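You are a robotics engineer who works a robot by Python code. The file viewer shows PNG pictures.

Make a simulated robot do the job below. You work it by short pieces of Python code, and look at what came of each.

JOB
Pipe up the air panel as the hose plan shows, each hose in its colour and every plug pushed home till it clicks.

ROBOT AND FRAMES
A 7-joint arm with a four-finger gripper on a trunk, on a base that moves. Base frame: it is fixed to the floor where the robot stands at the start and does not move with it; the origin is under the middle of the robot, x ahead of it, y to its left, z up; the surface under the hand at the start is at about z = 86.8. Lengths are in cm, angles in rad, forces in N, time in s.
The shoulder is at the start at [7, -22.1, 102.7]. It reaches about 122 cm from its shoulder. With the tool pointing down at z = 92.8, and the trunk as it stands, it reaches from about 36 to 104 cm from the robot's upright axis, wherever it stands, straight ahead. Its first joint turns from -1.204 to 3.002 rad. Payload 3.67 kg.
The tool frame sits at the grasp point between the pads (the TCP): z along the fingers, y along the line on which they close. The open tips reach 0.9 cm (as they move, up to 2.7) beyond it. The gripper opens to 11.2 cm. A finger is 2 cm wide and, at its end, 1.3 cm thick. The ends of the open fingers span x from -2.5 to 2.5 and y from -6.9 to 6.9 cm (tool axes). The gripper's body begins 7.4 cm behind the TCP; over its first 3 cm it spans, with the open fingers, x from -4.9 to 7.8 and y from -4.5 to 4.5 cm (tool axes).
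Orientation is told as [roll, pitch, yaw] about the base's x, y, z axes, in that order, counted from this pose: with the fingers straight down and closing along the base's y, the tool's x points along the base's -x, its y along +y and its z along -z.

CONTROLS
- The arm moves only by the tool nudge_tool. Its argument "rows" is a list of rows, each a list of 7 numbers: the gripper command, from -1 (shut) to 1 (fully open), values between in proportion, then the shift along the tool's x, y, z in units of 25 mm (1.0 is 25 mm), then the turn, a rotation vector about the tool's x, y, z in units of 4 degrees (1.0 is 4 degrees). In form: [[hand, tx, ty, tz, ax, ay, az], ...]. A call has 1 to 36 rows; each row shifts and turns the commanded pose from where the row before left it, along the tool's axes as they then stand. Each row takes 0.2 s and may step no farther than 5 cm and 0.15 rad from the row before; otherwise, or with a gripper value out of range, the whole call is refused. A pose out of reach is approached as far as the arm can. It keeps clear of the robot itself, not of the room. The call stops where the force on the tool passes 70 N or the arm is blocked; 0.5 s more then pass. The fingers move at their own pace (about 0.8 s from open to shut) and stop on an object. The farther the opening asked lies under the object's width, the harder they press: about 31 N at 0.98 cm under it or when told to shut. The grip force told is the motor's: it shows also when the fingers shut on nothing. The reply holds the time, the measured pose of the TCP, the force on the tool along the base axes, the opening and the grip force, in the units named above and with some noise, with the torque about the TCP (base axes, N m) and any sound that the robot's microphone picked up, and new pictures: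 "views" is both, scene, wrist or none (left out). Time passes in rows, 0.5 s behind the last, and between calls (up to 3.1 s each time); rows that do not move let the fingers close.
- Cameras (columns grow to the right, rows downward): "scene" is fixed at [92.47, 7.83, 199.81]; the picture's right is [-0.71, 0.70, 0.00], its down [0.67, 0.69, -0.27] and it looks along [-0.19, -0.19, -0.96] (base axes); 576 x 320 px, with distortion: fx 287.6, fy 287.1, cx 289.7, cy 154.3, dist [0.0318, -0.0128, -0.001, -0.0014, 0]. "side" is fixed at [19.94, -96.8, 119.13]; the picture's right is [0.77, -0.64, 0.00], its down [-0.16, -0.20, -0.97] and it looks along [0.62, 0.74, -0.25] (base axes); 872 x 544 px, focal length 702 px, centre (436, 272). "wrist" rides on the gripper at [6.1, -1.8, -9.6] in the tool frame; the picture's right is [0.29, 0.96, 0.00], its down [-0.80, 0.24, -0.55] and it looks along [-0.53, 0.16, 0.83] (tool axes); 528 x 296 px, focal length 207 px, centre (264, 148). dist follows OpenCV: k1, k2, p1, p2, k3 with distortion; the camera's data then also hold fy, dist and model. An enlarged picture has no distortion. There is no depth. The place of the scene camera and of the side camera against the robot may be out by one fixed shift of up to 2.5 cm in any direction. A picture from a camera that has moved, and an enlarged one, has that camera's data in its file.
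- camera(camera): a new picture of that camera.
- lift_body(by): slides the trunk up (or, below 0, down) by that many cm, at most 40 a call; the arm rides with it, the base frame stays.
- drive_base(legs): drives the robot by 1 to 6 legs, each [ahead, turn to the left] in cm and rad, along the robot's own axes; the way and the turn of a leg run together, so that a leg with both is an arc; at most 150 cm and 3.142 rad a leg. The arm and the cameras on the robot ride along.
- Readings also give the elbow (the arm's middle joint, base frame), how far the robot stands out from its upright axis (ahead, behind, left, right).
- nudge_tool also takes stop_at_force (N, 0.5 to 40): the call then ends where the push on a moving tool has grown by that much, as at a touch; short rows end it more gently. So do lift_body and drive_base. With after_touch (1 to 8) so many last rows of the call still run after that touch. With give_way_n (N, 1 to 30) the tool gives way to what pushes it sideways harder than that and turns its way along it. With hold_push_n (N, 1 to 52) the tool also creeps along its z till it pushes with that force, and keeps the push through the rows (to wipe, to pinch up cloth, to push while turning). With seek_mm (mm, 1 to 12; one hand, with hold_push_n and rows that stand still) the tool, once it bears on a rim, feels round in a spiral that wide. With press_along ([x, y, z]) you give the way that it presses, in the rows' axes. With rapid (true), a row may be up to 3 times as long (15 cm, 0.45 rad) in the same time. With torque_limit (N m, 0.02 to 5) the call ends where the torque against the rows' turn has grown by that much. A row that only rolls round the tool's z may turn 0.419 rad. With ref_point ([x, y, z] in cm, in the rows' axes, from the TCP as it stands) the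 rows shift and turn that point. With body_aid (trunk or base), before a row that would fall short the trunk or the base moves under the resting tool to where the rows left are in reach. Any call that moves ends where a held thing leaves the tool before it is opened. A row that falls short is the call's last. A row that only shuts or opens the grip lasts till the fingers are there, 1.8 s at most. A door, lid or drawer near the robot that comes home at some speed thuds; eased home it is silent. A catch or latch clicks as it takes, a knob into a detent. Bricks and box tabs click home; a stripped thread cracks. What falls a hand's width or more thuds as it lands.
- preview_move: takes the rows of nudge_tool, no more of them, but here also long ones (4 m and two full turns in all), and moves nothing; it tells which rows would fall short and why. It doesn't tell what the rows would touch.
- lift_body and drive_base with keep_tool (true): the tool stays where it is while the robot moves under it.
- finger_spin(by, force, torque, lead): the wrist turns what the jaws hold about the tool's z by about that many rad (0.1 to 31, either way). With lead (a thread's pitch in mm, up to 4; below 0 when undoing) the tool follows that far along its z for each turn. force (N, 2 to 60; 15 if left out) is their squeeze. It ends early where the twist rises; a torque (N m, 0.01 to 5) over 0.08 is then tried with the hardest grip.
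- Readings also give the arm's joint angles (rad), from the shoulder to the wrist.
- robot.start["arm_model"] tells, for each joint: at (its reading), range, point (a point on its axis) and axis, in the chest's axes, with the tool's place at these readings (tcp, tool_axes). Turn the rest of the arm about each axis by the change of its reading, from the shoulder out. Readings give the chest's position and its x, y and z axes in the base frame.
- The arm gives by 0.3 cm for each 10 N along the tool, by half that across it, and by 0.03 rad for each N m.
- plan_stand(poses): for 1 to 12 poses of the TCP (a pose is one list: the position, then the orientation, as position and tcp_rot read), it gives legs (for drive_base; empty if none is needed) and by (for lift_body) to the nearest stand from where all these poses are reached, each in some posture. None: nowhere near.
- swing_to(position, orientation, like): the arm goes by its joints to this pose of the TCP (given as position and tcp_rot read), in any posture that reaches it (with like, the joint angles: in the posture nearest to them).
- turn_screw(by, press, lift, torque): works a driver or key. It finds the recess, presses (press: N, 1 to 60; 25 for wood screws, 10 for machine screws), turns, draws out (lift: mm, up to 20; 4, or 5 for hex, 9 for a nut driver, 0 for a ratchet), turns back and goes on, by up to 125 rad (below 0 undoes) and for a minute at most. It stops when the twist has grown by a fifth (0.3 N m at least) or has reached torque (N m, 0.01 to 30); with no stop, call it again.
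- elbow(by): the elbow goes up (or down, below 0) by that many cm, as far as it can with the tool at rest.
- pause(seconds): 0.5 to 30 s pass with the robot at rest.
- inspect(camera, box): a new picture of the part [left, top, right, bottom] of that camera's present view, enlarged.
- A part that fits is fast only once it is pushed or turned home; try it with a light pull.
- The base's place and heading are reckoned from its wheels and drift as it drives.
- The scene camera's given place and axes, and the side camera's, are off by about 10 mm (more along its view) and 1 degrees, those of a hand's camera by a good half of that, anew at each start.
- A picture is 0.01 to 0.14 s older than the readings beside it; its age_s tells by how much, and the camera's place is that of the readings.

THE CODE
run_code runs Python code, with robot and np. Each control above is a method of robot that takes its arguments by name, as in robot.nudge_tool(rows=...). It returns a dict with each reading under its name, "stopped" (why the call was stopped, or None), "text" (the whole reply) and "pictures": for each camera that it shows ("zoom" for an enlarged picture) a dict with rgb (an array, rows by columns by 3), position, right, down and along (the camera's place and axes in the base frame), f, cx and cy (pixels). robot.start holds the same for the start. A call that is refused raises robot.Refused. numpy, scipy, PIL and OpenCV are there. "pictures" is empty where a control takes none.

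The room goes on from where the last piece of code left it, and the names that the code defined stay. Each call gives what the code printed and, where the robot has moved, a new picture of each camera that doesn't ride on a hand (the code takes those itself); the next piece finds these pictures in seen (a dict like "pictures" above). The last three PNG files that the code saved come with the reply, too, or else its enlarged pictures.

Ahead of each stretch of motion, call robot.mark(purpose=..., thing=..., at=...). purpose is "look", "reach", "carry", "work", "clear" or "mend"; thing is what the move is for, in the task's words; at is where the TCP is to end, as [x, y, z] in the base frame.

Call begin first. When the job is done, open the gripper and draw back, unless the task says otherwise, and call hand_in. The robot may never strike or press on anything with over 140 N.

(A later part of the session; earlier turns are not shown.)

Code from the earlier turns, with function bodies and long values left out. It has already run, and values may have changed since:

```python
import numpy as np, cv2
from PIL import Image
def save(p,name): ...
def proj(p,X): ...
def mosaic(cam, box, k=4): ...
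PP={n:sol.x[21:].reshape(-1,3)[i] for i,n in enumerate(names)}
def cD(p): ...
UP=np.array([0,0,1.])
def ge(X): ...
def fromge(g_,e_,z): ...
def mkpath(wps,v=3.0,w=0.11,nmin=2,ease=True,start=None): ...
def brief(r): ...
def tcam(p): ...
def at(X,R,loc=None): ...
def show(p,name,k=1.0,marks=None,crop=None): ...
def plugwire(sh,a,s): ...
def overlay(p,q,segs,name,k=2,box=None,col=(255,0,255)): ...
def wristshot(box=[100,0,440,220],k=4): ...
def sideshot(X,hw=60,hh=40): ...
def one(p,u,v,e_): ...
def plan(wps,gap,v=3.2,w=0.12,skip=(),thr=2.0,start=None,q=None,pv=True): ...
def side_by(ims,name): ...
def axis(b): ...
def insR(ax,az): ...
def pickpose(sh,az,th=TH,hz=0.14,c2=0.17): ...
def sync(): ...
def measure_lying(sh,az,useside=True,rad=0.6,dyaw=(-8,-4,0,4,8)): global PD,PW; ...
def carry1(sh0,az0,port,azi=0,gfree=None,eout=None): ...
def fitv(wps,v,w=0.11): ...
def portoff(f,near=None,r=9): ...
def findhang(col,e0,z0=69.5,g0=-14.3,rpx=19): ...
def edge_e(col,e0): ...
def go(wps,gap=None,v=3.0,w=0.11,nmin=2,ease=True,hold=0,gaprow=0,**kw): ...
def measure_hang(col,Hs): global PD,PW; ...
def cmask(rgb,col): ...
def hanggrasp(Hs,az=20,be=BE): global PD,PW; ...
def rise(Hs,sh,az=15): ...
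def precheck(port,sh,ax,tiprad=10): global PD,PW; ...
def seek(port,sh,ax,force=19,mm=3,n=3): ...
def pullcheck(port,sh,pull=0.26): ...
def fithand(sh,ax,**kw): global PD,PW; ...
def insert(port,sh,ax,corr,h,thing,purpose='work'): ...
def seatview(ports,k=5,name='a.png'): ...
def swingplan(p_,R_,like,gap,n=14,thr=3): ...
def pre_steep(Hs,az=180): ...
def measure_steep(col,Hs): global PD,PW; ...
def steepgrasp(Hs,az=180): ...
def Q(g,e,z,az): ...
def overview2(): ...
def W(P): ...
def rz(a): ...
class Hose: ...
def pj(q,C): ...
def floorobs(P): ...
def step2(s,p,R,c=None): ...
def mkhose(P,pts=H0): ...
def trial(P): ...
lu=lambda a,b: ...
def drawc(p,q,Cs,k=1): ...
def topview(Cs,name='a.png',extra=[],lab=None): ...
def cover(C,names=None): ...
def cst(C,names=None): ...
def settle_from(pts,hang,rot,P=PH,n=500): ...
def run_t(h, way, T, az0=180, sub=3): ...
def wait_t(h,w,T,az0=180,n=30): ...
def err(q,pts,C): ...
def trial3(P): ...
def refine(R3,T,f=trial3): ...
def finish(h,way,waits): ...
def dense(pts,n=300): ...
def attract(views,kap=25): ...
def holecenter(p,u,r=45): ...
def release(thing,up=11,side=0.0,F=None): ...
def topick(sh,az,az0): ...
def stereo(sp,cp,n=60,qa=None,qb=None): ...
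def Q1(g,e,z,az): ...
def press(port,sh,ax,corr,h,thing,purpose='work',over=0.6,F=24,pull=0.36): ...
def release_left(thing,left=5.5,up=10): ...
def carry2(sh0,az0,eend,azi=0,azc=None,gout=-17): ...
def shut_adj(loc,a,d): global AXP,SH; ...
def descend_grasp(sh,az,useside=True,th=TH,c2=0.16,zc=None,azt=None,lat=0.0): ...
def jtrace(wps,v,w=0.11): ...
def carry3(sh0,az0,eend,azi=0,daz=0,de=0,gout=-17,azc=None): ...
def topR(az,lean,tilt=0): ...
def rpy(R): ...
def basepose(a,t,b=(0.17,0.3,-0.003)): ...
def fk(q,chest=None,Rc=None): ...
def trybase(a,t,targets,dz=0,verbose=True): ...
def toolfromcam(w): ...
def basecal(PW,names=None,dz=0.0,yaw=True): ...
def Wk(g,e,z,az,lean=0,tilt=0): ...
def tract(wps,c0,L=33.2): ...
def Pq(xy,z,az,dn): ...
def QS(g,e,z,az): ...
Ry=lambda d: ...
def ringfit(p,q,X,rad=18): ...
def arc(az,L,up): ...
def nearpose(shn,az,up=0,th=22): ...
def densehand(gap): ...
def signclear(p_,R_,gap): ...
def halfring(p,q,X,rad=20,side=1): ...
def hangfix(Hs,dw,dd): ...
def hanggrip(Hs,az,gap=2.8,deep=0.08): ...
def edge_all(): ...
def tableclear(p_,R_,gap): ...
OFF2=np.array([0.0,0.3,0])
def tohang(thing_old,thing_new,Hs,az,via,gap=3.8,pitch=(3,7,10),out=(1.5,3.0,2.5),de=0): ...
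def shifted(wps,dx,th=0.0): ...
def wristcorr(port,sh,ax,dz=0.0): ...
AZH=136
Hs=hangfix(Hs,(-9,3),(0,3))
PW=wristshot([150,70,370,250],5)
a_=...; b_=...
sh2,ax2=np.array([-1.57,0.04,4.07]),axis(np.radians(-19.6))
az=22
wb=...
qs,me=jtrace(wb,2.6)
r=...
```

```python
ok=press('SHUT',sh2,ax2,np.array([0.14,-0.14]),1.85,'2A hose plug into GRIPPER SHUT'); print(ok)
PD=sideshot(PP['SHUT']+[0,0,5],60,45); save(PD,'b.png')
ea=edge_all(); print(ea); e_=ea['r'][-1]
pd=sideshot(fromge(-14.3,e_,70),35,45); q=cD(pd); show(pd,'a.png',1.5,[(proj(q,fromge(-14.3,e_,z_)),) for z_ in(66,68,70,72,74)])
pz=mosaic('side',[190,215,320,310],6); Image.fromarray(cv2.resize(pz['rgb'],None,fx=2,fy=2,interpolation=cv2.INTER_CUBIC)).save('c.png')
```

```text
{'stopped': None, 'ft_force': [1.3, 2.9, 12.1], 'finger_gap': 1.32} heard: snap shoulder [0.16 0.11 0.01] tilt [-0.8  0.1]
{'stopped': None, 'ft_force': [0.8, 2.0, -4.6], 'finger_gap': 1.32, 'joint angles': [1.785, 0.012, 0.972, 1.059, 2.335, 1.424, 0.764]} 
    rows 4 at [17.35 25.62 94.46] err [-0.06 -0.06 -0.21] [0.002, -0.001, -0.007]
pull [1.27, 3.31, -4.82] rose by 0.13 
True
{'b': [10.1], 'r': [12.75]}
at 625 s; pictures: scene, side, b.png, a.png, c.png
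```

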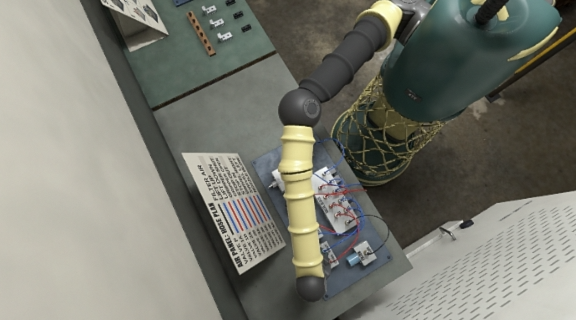

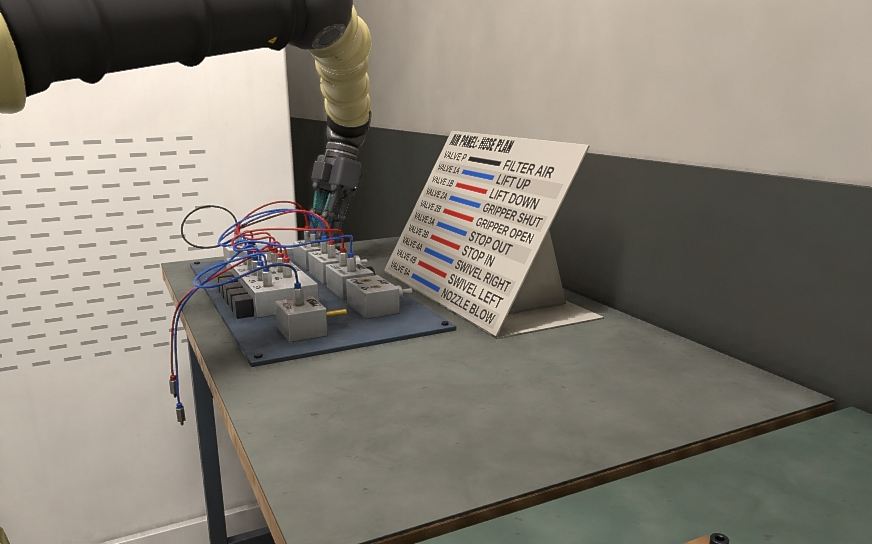

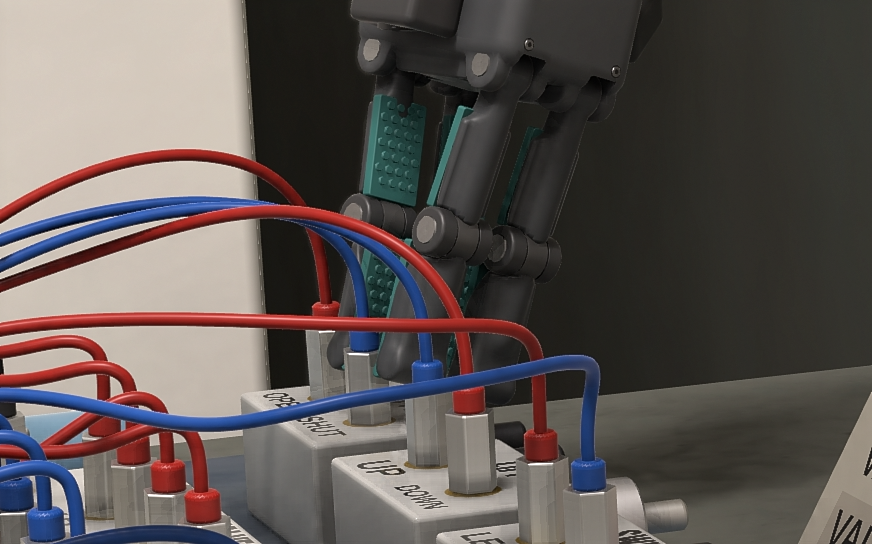

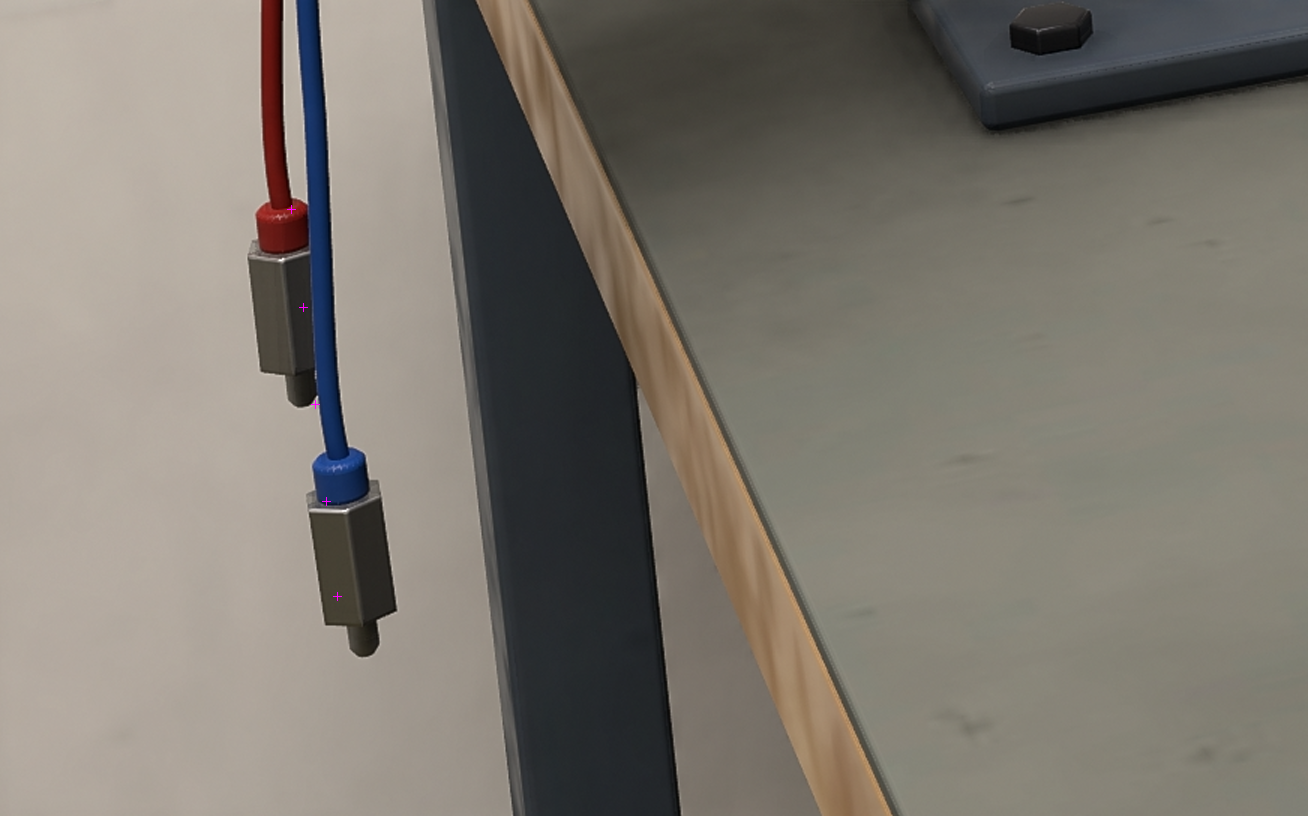

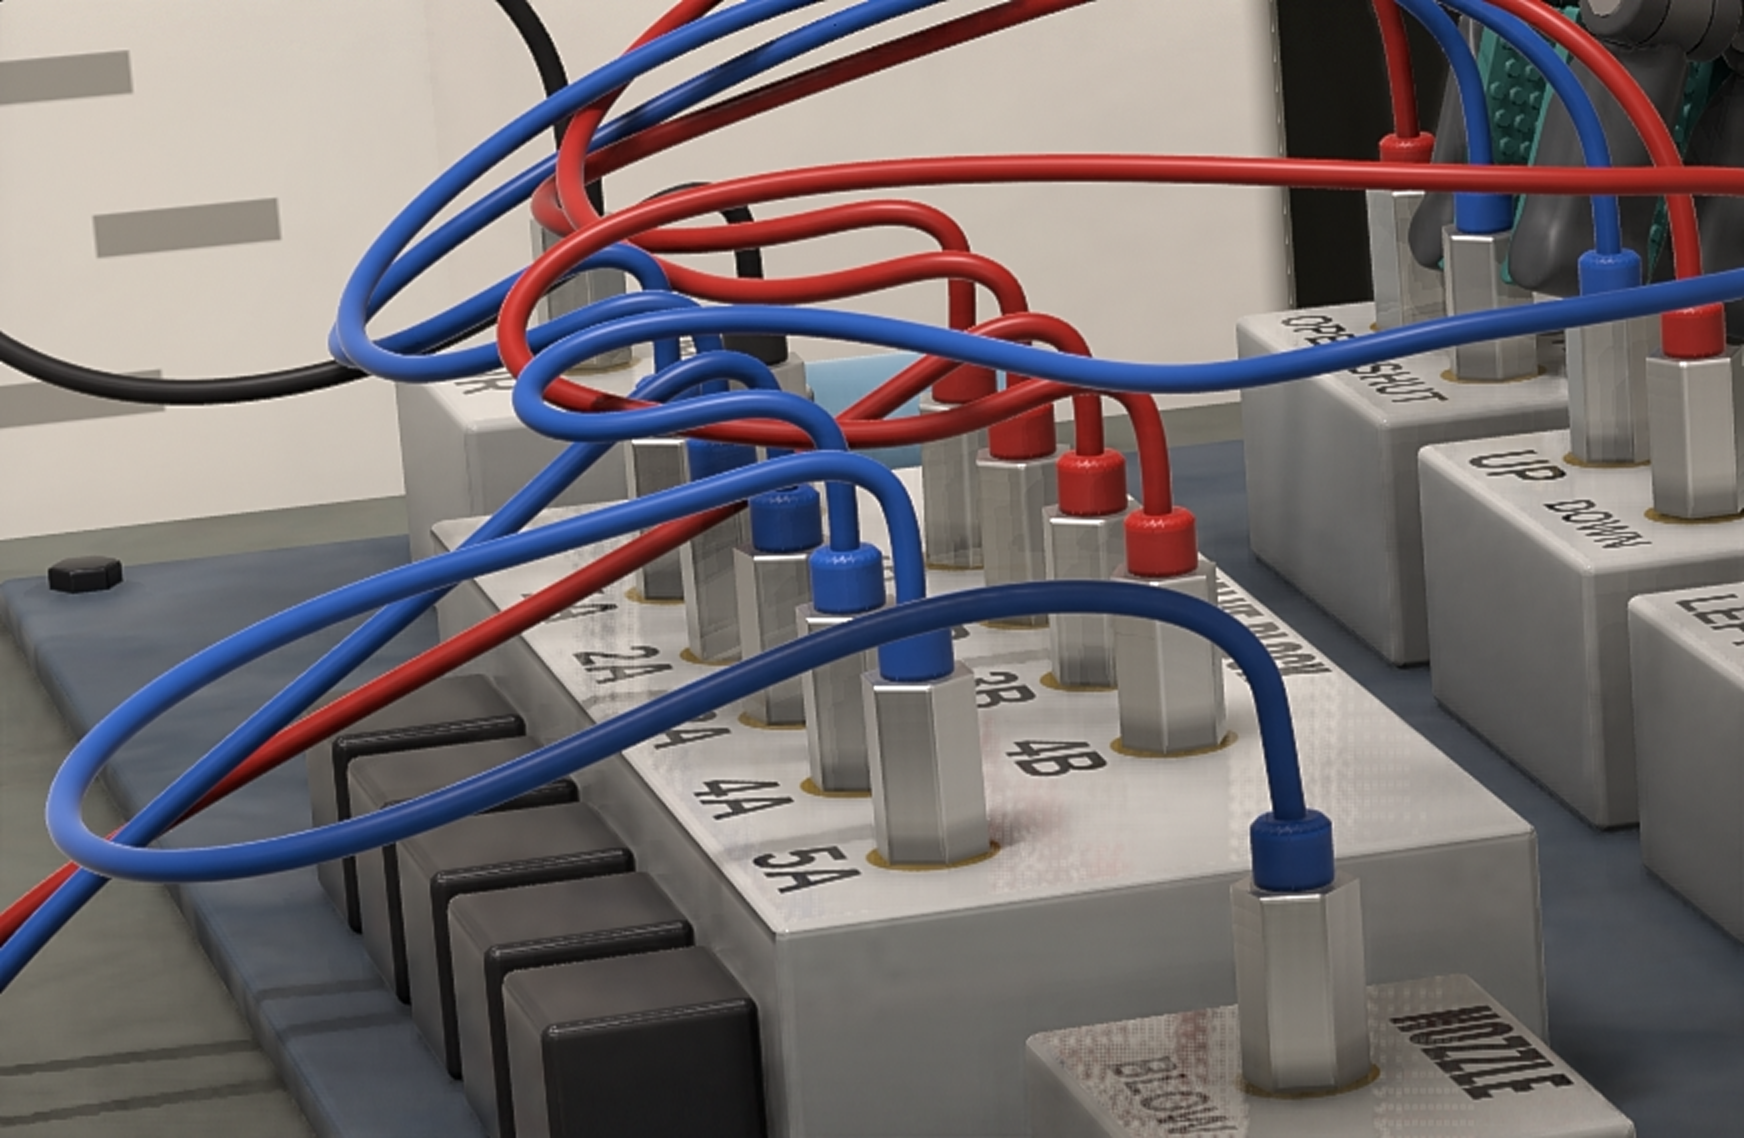

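```python
Hs=one(q,282/1.5,228/1.5,e_+0.9)-2.75*UP+OFF2*0.6; print(ge(Hs)); AZH=162
tohang('2A hose plug in GRIPPER SHUT','other plug of the 3B hose',Hs,AZH,[QS(6,24,107.5,58),QS(-9,20.5,106.5,108)])
```

```text
[-14.5   13.82  70.56]
34 rows; end q [ 1.75 -0.22  0.84  2.04  1.27  1.14 -0.17] margin 0.18 j 2 err 0.0 step 0.09 min|q6| 1.14 elb [ 67.  -3. 129.]
   near: {('finger', 'act'): (1.41, 0), ('finger', 'rods'): (2.22, 0), ('finger', 'plugOPEN'): (-0.24, 0)}
    every row is in reach
[[ 1.8   0.01  0.97  1.05  2.33  1.43  0.76]
 [ 1.96  0.03  1.02  1.11  2.3   1.46  0.71]
 [ 2.02  0.01  1.11  1.32  2.27  1.59  0.38]
 [ 2.08  0.01  1.2   1.65  2.13  1.54  0.12]
 [ 2.09 -0.03  1.27  1.94  1.95  1.45 -0.1 ]
 [ 2.   -0.13  1.2   2.09  1.68  1.32 -0.25]
 [ 1.82 -0.22  0.95  2.07  1.38  1.19 -0.2 ]]
{'stopped': None, 'time_s': 626.1, 'ft_force': [0.3, 0.2, -0.4], 'wrist_torque': [-0.04, -0.04, -0.02], 'finger_gap': 2.22, 'gripper_force': 0.0, 'joint angles': [1.784, 0.012, 0.974, 1.058, 2.335, 1.422, 0.764], 'elbow': [68.82, -14.39, 131.62]}
    mean force: [0.15, -0.06, 0.0] | joints allow a turn about the tool's z of: [2.443, -3.84]
{'stopped': None, 'ft_force': [0.1, -0.4, 0.9], 'finger_gap': 2.22, 'joint angles': [1.946, 0.038, 1.016, 1.105, 2.295, 1.422, 0.791]} 
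    rows 7 at [ 19.66  26.47 107.22] err [-0.03 -0.06  0.26] [-0.0, 0.008, 0.007]
{'stopped': None, 'ft_force': [-0.4, 0.0, 0.5], 'finger_gap': 3.78, 'joint angles': [1.749, -0.209, 0.846, 2.049, 1.276, 1.145, -0.185]} 
    rows 30 at [-20.83  15.6   74.87] err [-0.29 -0.13  0.56] [-0.004, 0.003, 0.008]
screw [ 4.  -1.5] 0.78
at 634 s; pictures: scene, side, a.png, b.png
```

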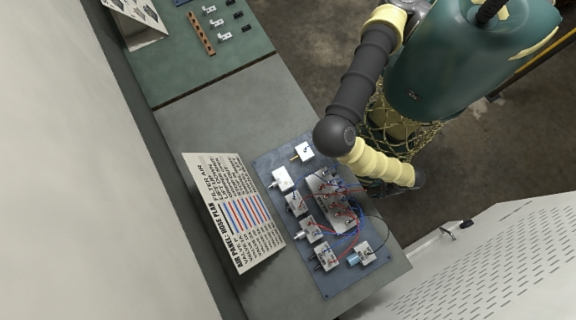

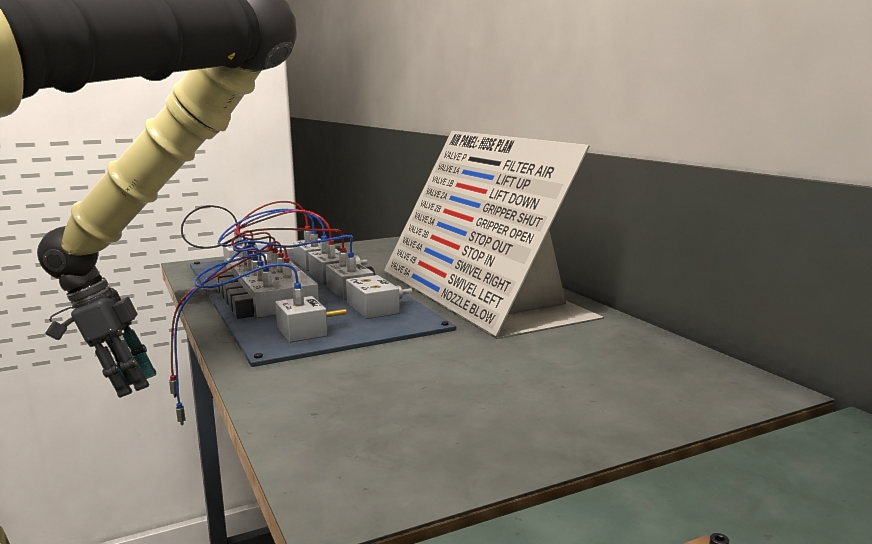

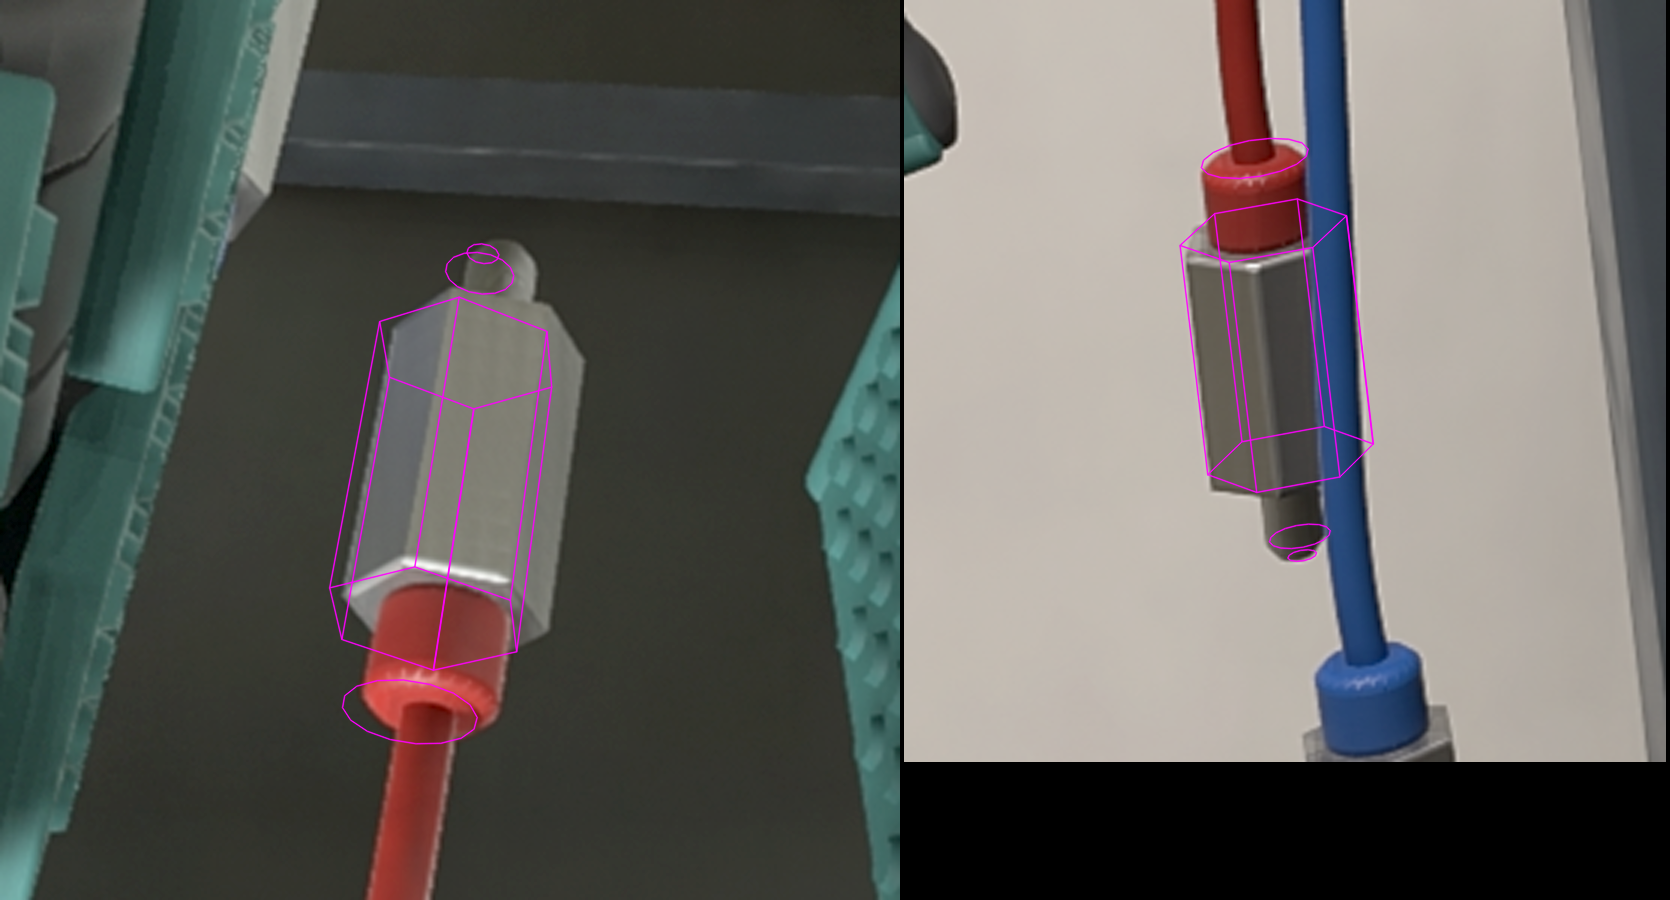

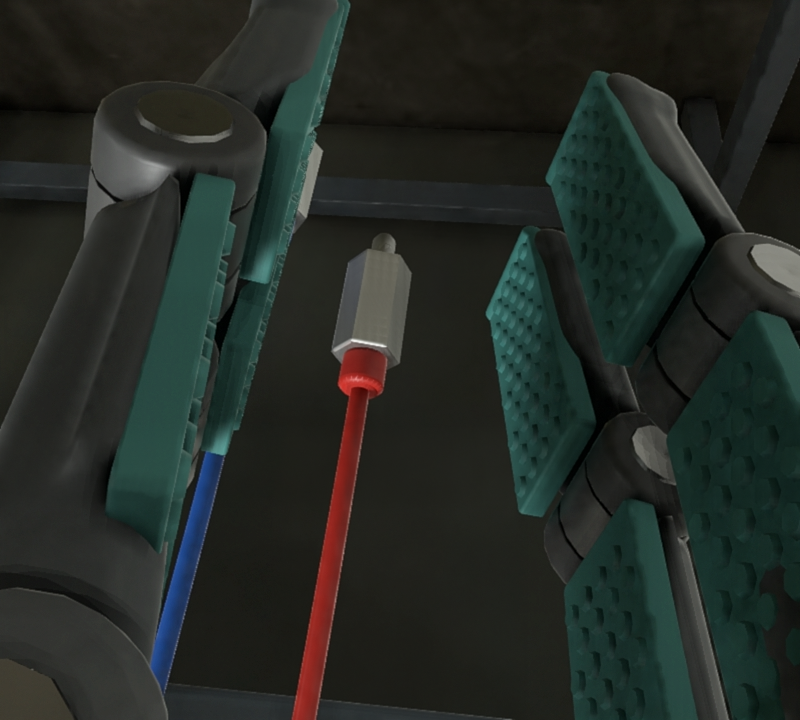

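```python
Hs=hangfix(Hs,(20,-10),(0,5))
r=hanggrip(Hs,AZH,gap=2.7,deep=0.08)
sh2,ax2=np.array([-1.5,0.02,4.05]),axis(np.radians(-19))
if 1.25<r['finger_gap']<1.58:
    wa=[Q(-16.5,15.2,76,162),Q(-17.5,16.3,86,160),Q(-17.3,16.8,94,157),Q(-15.8,16.8,100,153)]
    print(min(min(tableclear(p_,R_,1.3).values()) for p_,R_ in mkpath(wa,2.6,0.11)))
    robot.mark(purpose='carry',thing='3B hose to STOP IN',at=at(PP['IN']+[0,0,2],insR(ax2,-45),sh2)[0].tolist())
    r=go(wa,v=2.5)
    sh2,ax2=fithand(sh2,ax2)
    a_=mosaic('side',[130,140,360,330],5); b_=mosaic('scene',[270,140,420,270],6); save(a_,'a.png'); save(b_,'b.png')
```

```text
shoulder [-14.5   13.95  70.46] [0.01 0.01]
{'stopped': None, 'ft_force': [-0.7, -0.6, -0.1], 'finger_gap': 2.72, 'joint angles': [1.742, -0.155, 0.812, 2.032, 1.241, 1.115, -0.225]} 
    rows 6 at [-16.99  14.51  73.81] err [ 0.02 -0.29 -0.01] [0.002, 0.0, -0.001]
{'stopped': None, 'time_s': 636.4, 'ft_force': [0.0, -0.1, -0.1], 'wrist_torque': [-0.03, 0.01, 0.03], 'finger_gap': 1.49, 'gripper_force': 30.2, 'joint angles': [1.742, -0.155, 0.812, 2.032, 1.241, 1.115, -0.225], 'elbow': [67.74, -5.98, 128.75]}
    mean force: [0.16, 0.2, -0.03] | joints allow a turn about the tool's z of: [3.84, -2.793]
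2.92
{'stopped': None, 'ft_force': [0.2, -0.3, -0.5], 'finger_gap': 1.49, 'joint angles': [2.101, -0.01, 1.229, 2.1, 1.78, 1.344, -0.367]} 
    rows 15 at [-18.03  18.16 103.22] err [ 0.24  0.08 -0.12] [-0.002, 0.001, -0.0]
in hand [-1.37  0.04  4.01] angle -21.0 screw [-2.  -4.5] [0.76 0.99 0.76] cost 2.09
at 640 s; pictures: scene, side, c.png, a.png, b.png
```

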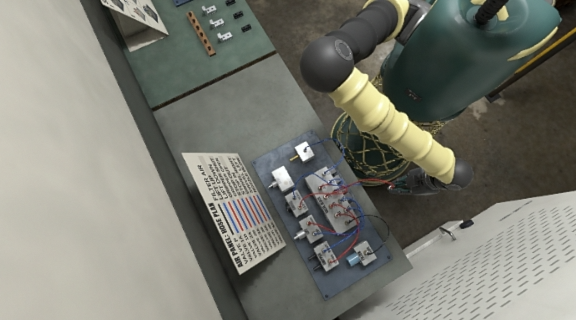

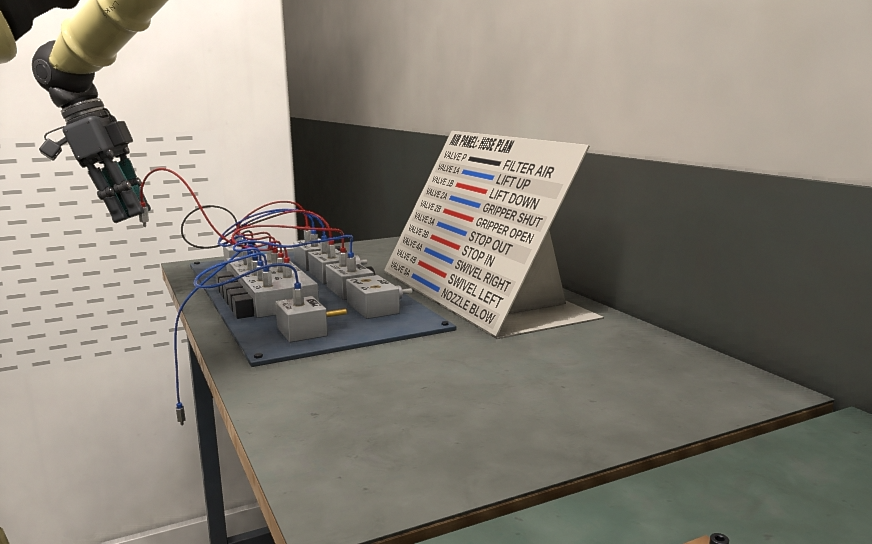

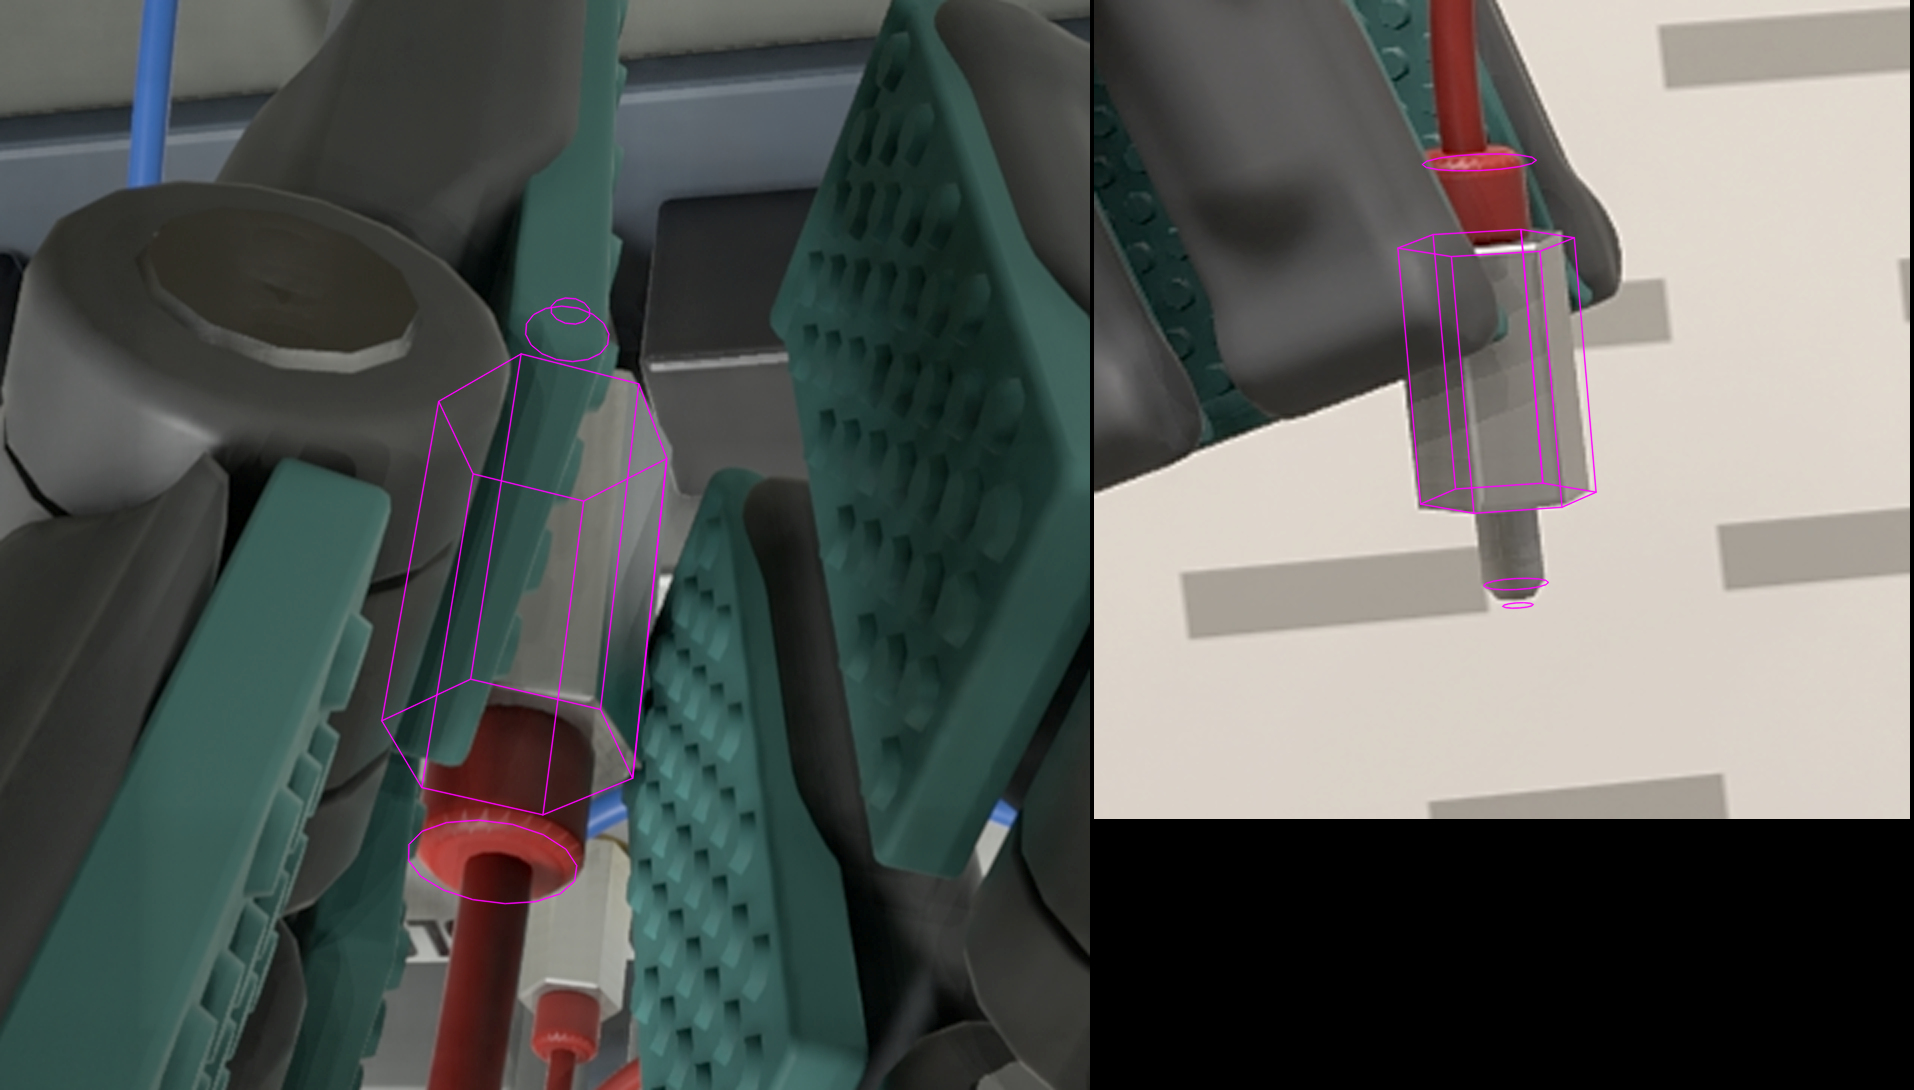

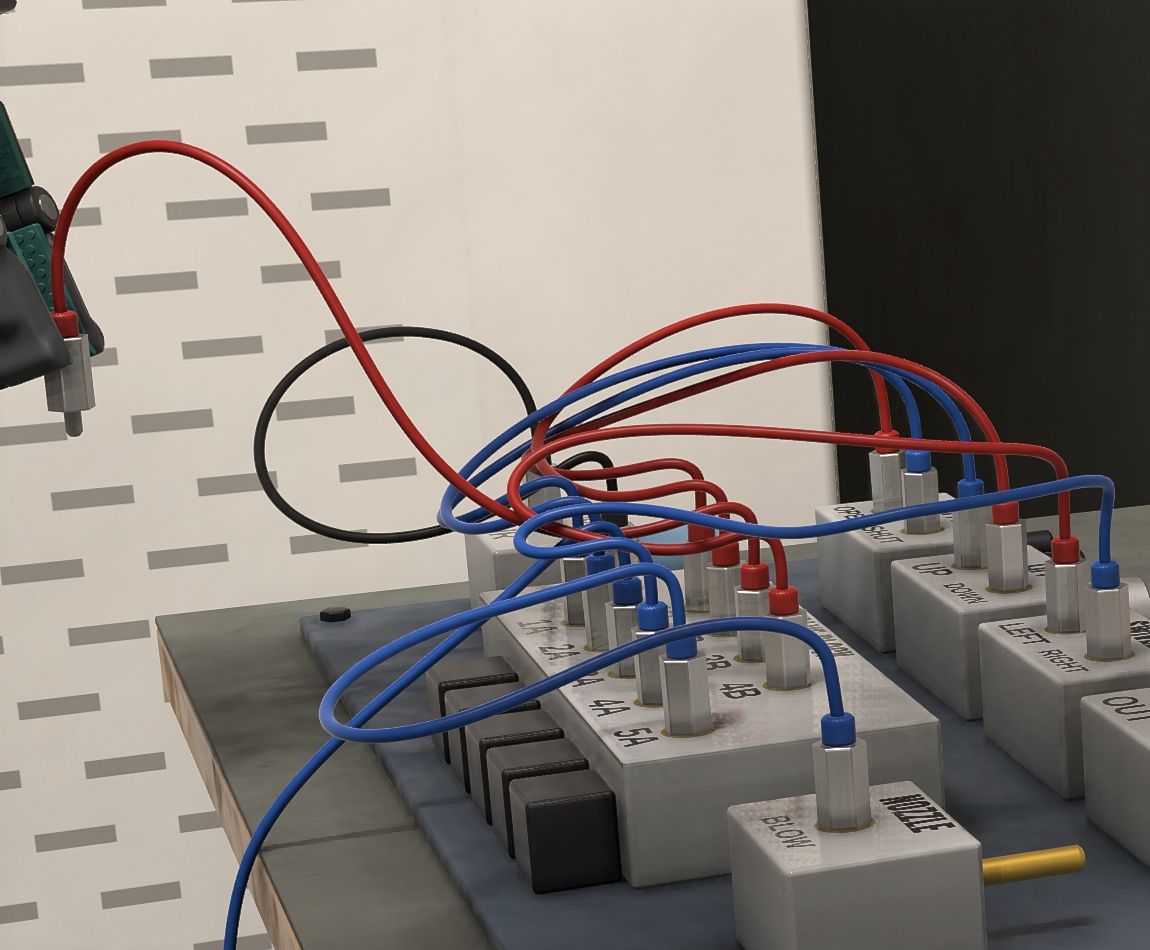

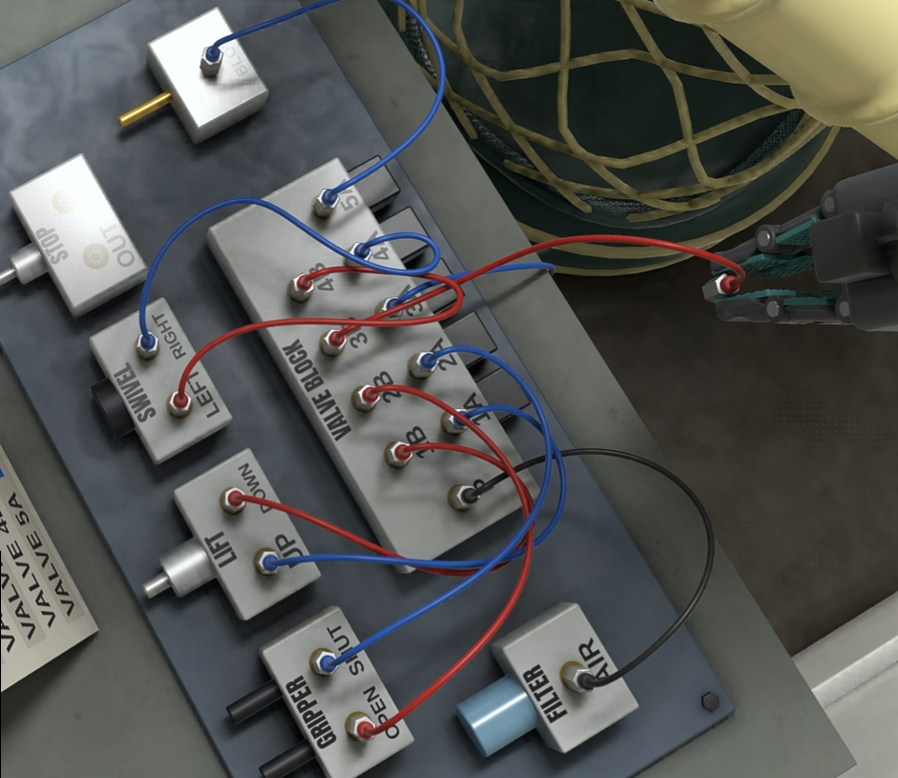

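```python
sh2,ax2=np.array([-1.37,0.04,4.01]),axis(np.radians(-20.3)); sync()
import inspect as _i
overview2()
```

```text
at 640 s; pictures: a.png, b.png
```

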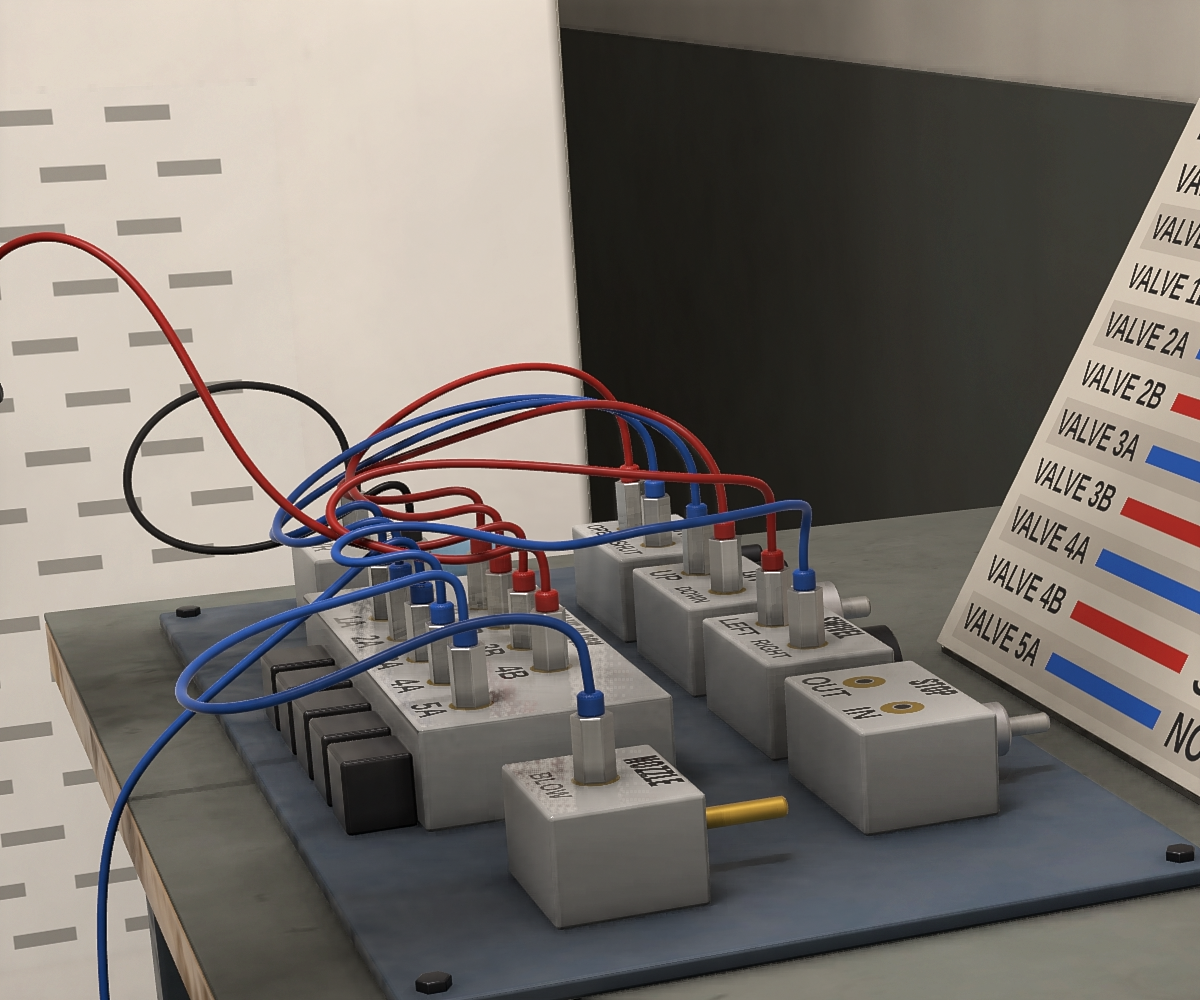

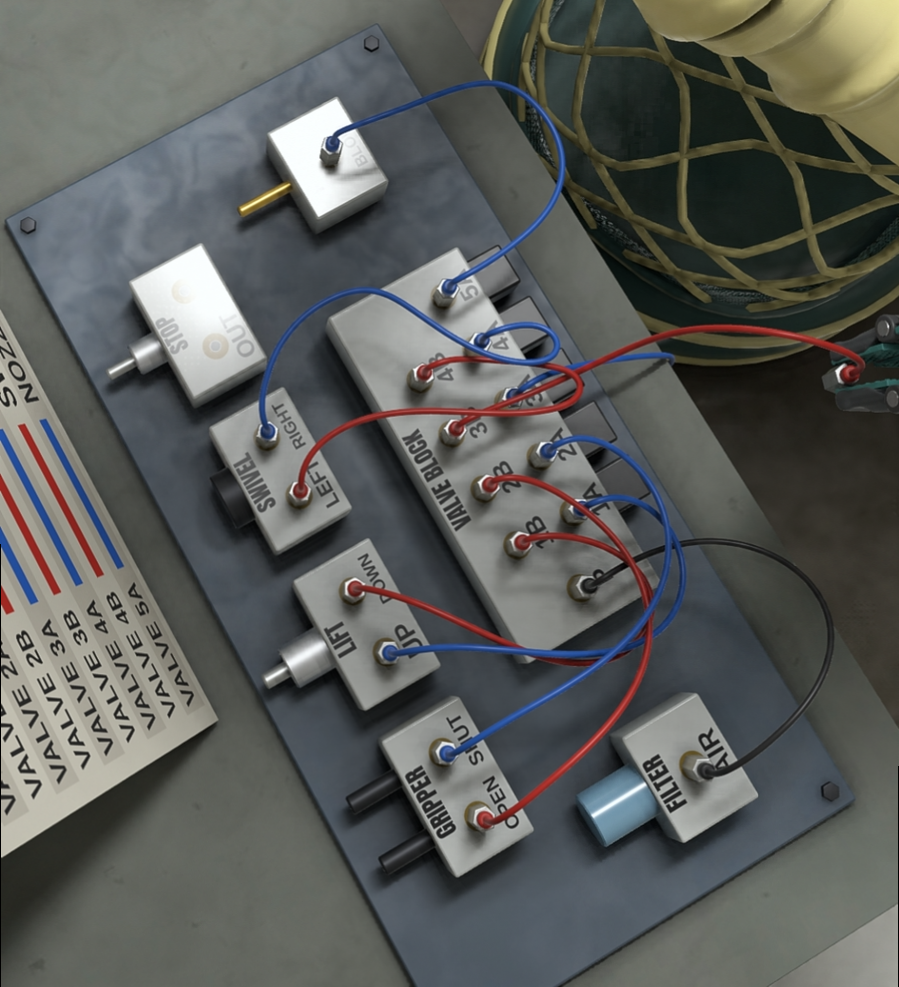

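```python
wa=[Q(-13,20.5,104,133),Q(-7,21.5,108,100),Q(-1,18,110,65)]
wb=[Q(5,11,110.5,25),Q(10.5,3,108.5,-15),Q(14,-5,103,-40),Q(14.6,-8.2,96,-45),at(PP['IN']+OFF2+[0,0,2],insR(ax2,-45),sh2)]
r=plan(wa+wb,1.49,v=3.0)
print(r if not isinstance(r,(list,tuple)) else [type(x) for x in r])
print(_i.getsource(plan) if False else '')
```

```text
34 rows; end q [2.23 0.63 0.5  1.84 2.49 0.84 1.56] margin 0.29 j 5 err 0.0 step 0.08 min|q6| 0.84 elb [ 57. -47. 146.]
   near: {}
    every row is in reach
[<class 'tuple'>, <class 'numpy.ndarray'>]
at 640 s; pictures: scene, side
```

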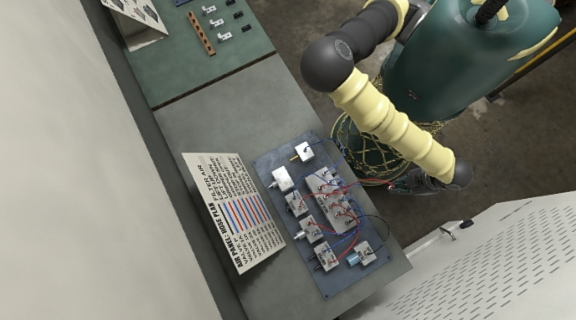

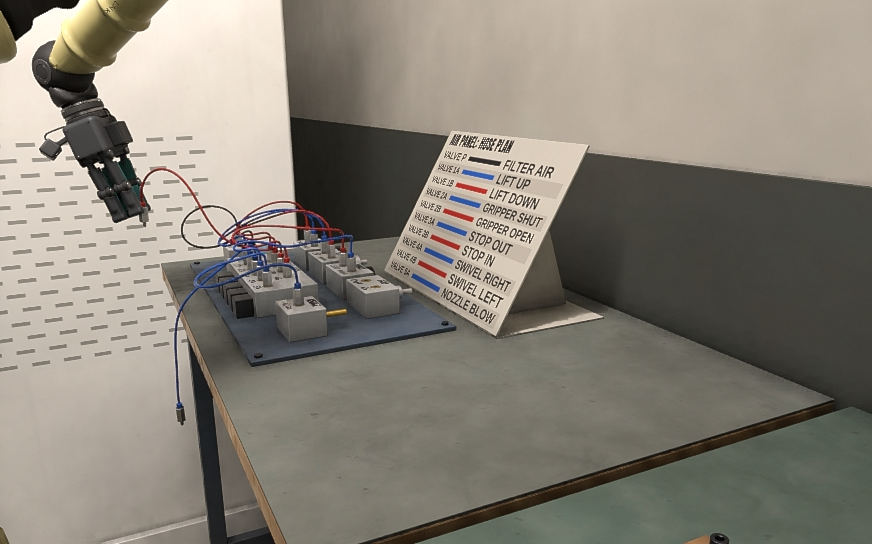

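```python
robot.mark(purpose="carry",thing="red hose 3B plug to STOP IN",at=[float(x) for x in wb[-1][0]] if np.size(wb[-1][0])==3 else [float(x) for x in wb[-1][1]])
r=go(wa,v=2.8)
print(brief(r) if callable(brief) else '')
overview2()
```

```text
{'stopped': None, 'ft_force': [0.0, -0.2, 0.3], 'finger_gap': 1.49, 'joint angles': [2.145, 0.08, 1.087, 1.578, 2.332, 1.527, 0.398]} 
    rows 16 at [  0.03  20.37 113.35] err [-0.08 -0.05  0.07] [0.002, 0.001, 0.004]
{'stopped': None, 'time_s': 643.5, 'ft_force': [0.0, -0.2, 0.3], 'wrist_torque': [0.02, 0.02, 0.0], 'finger_gap': 1.49, 'gripper_force': 30.7, 'joint angles': [2.145, 0.08, 1.087, 1.578, 2.332, 1.527, 0.398], 'elbow': [62.89, -18.4, 149.35]}
    joints allow a turn about the tool's z of: [2.967, -3.665]
None
at 644 s; pictures: scene, side, a.png, b.png
```

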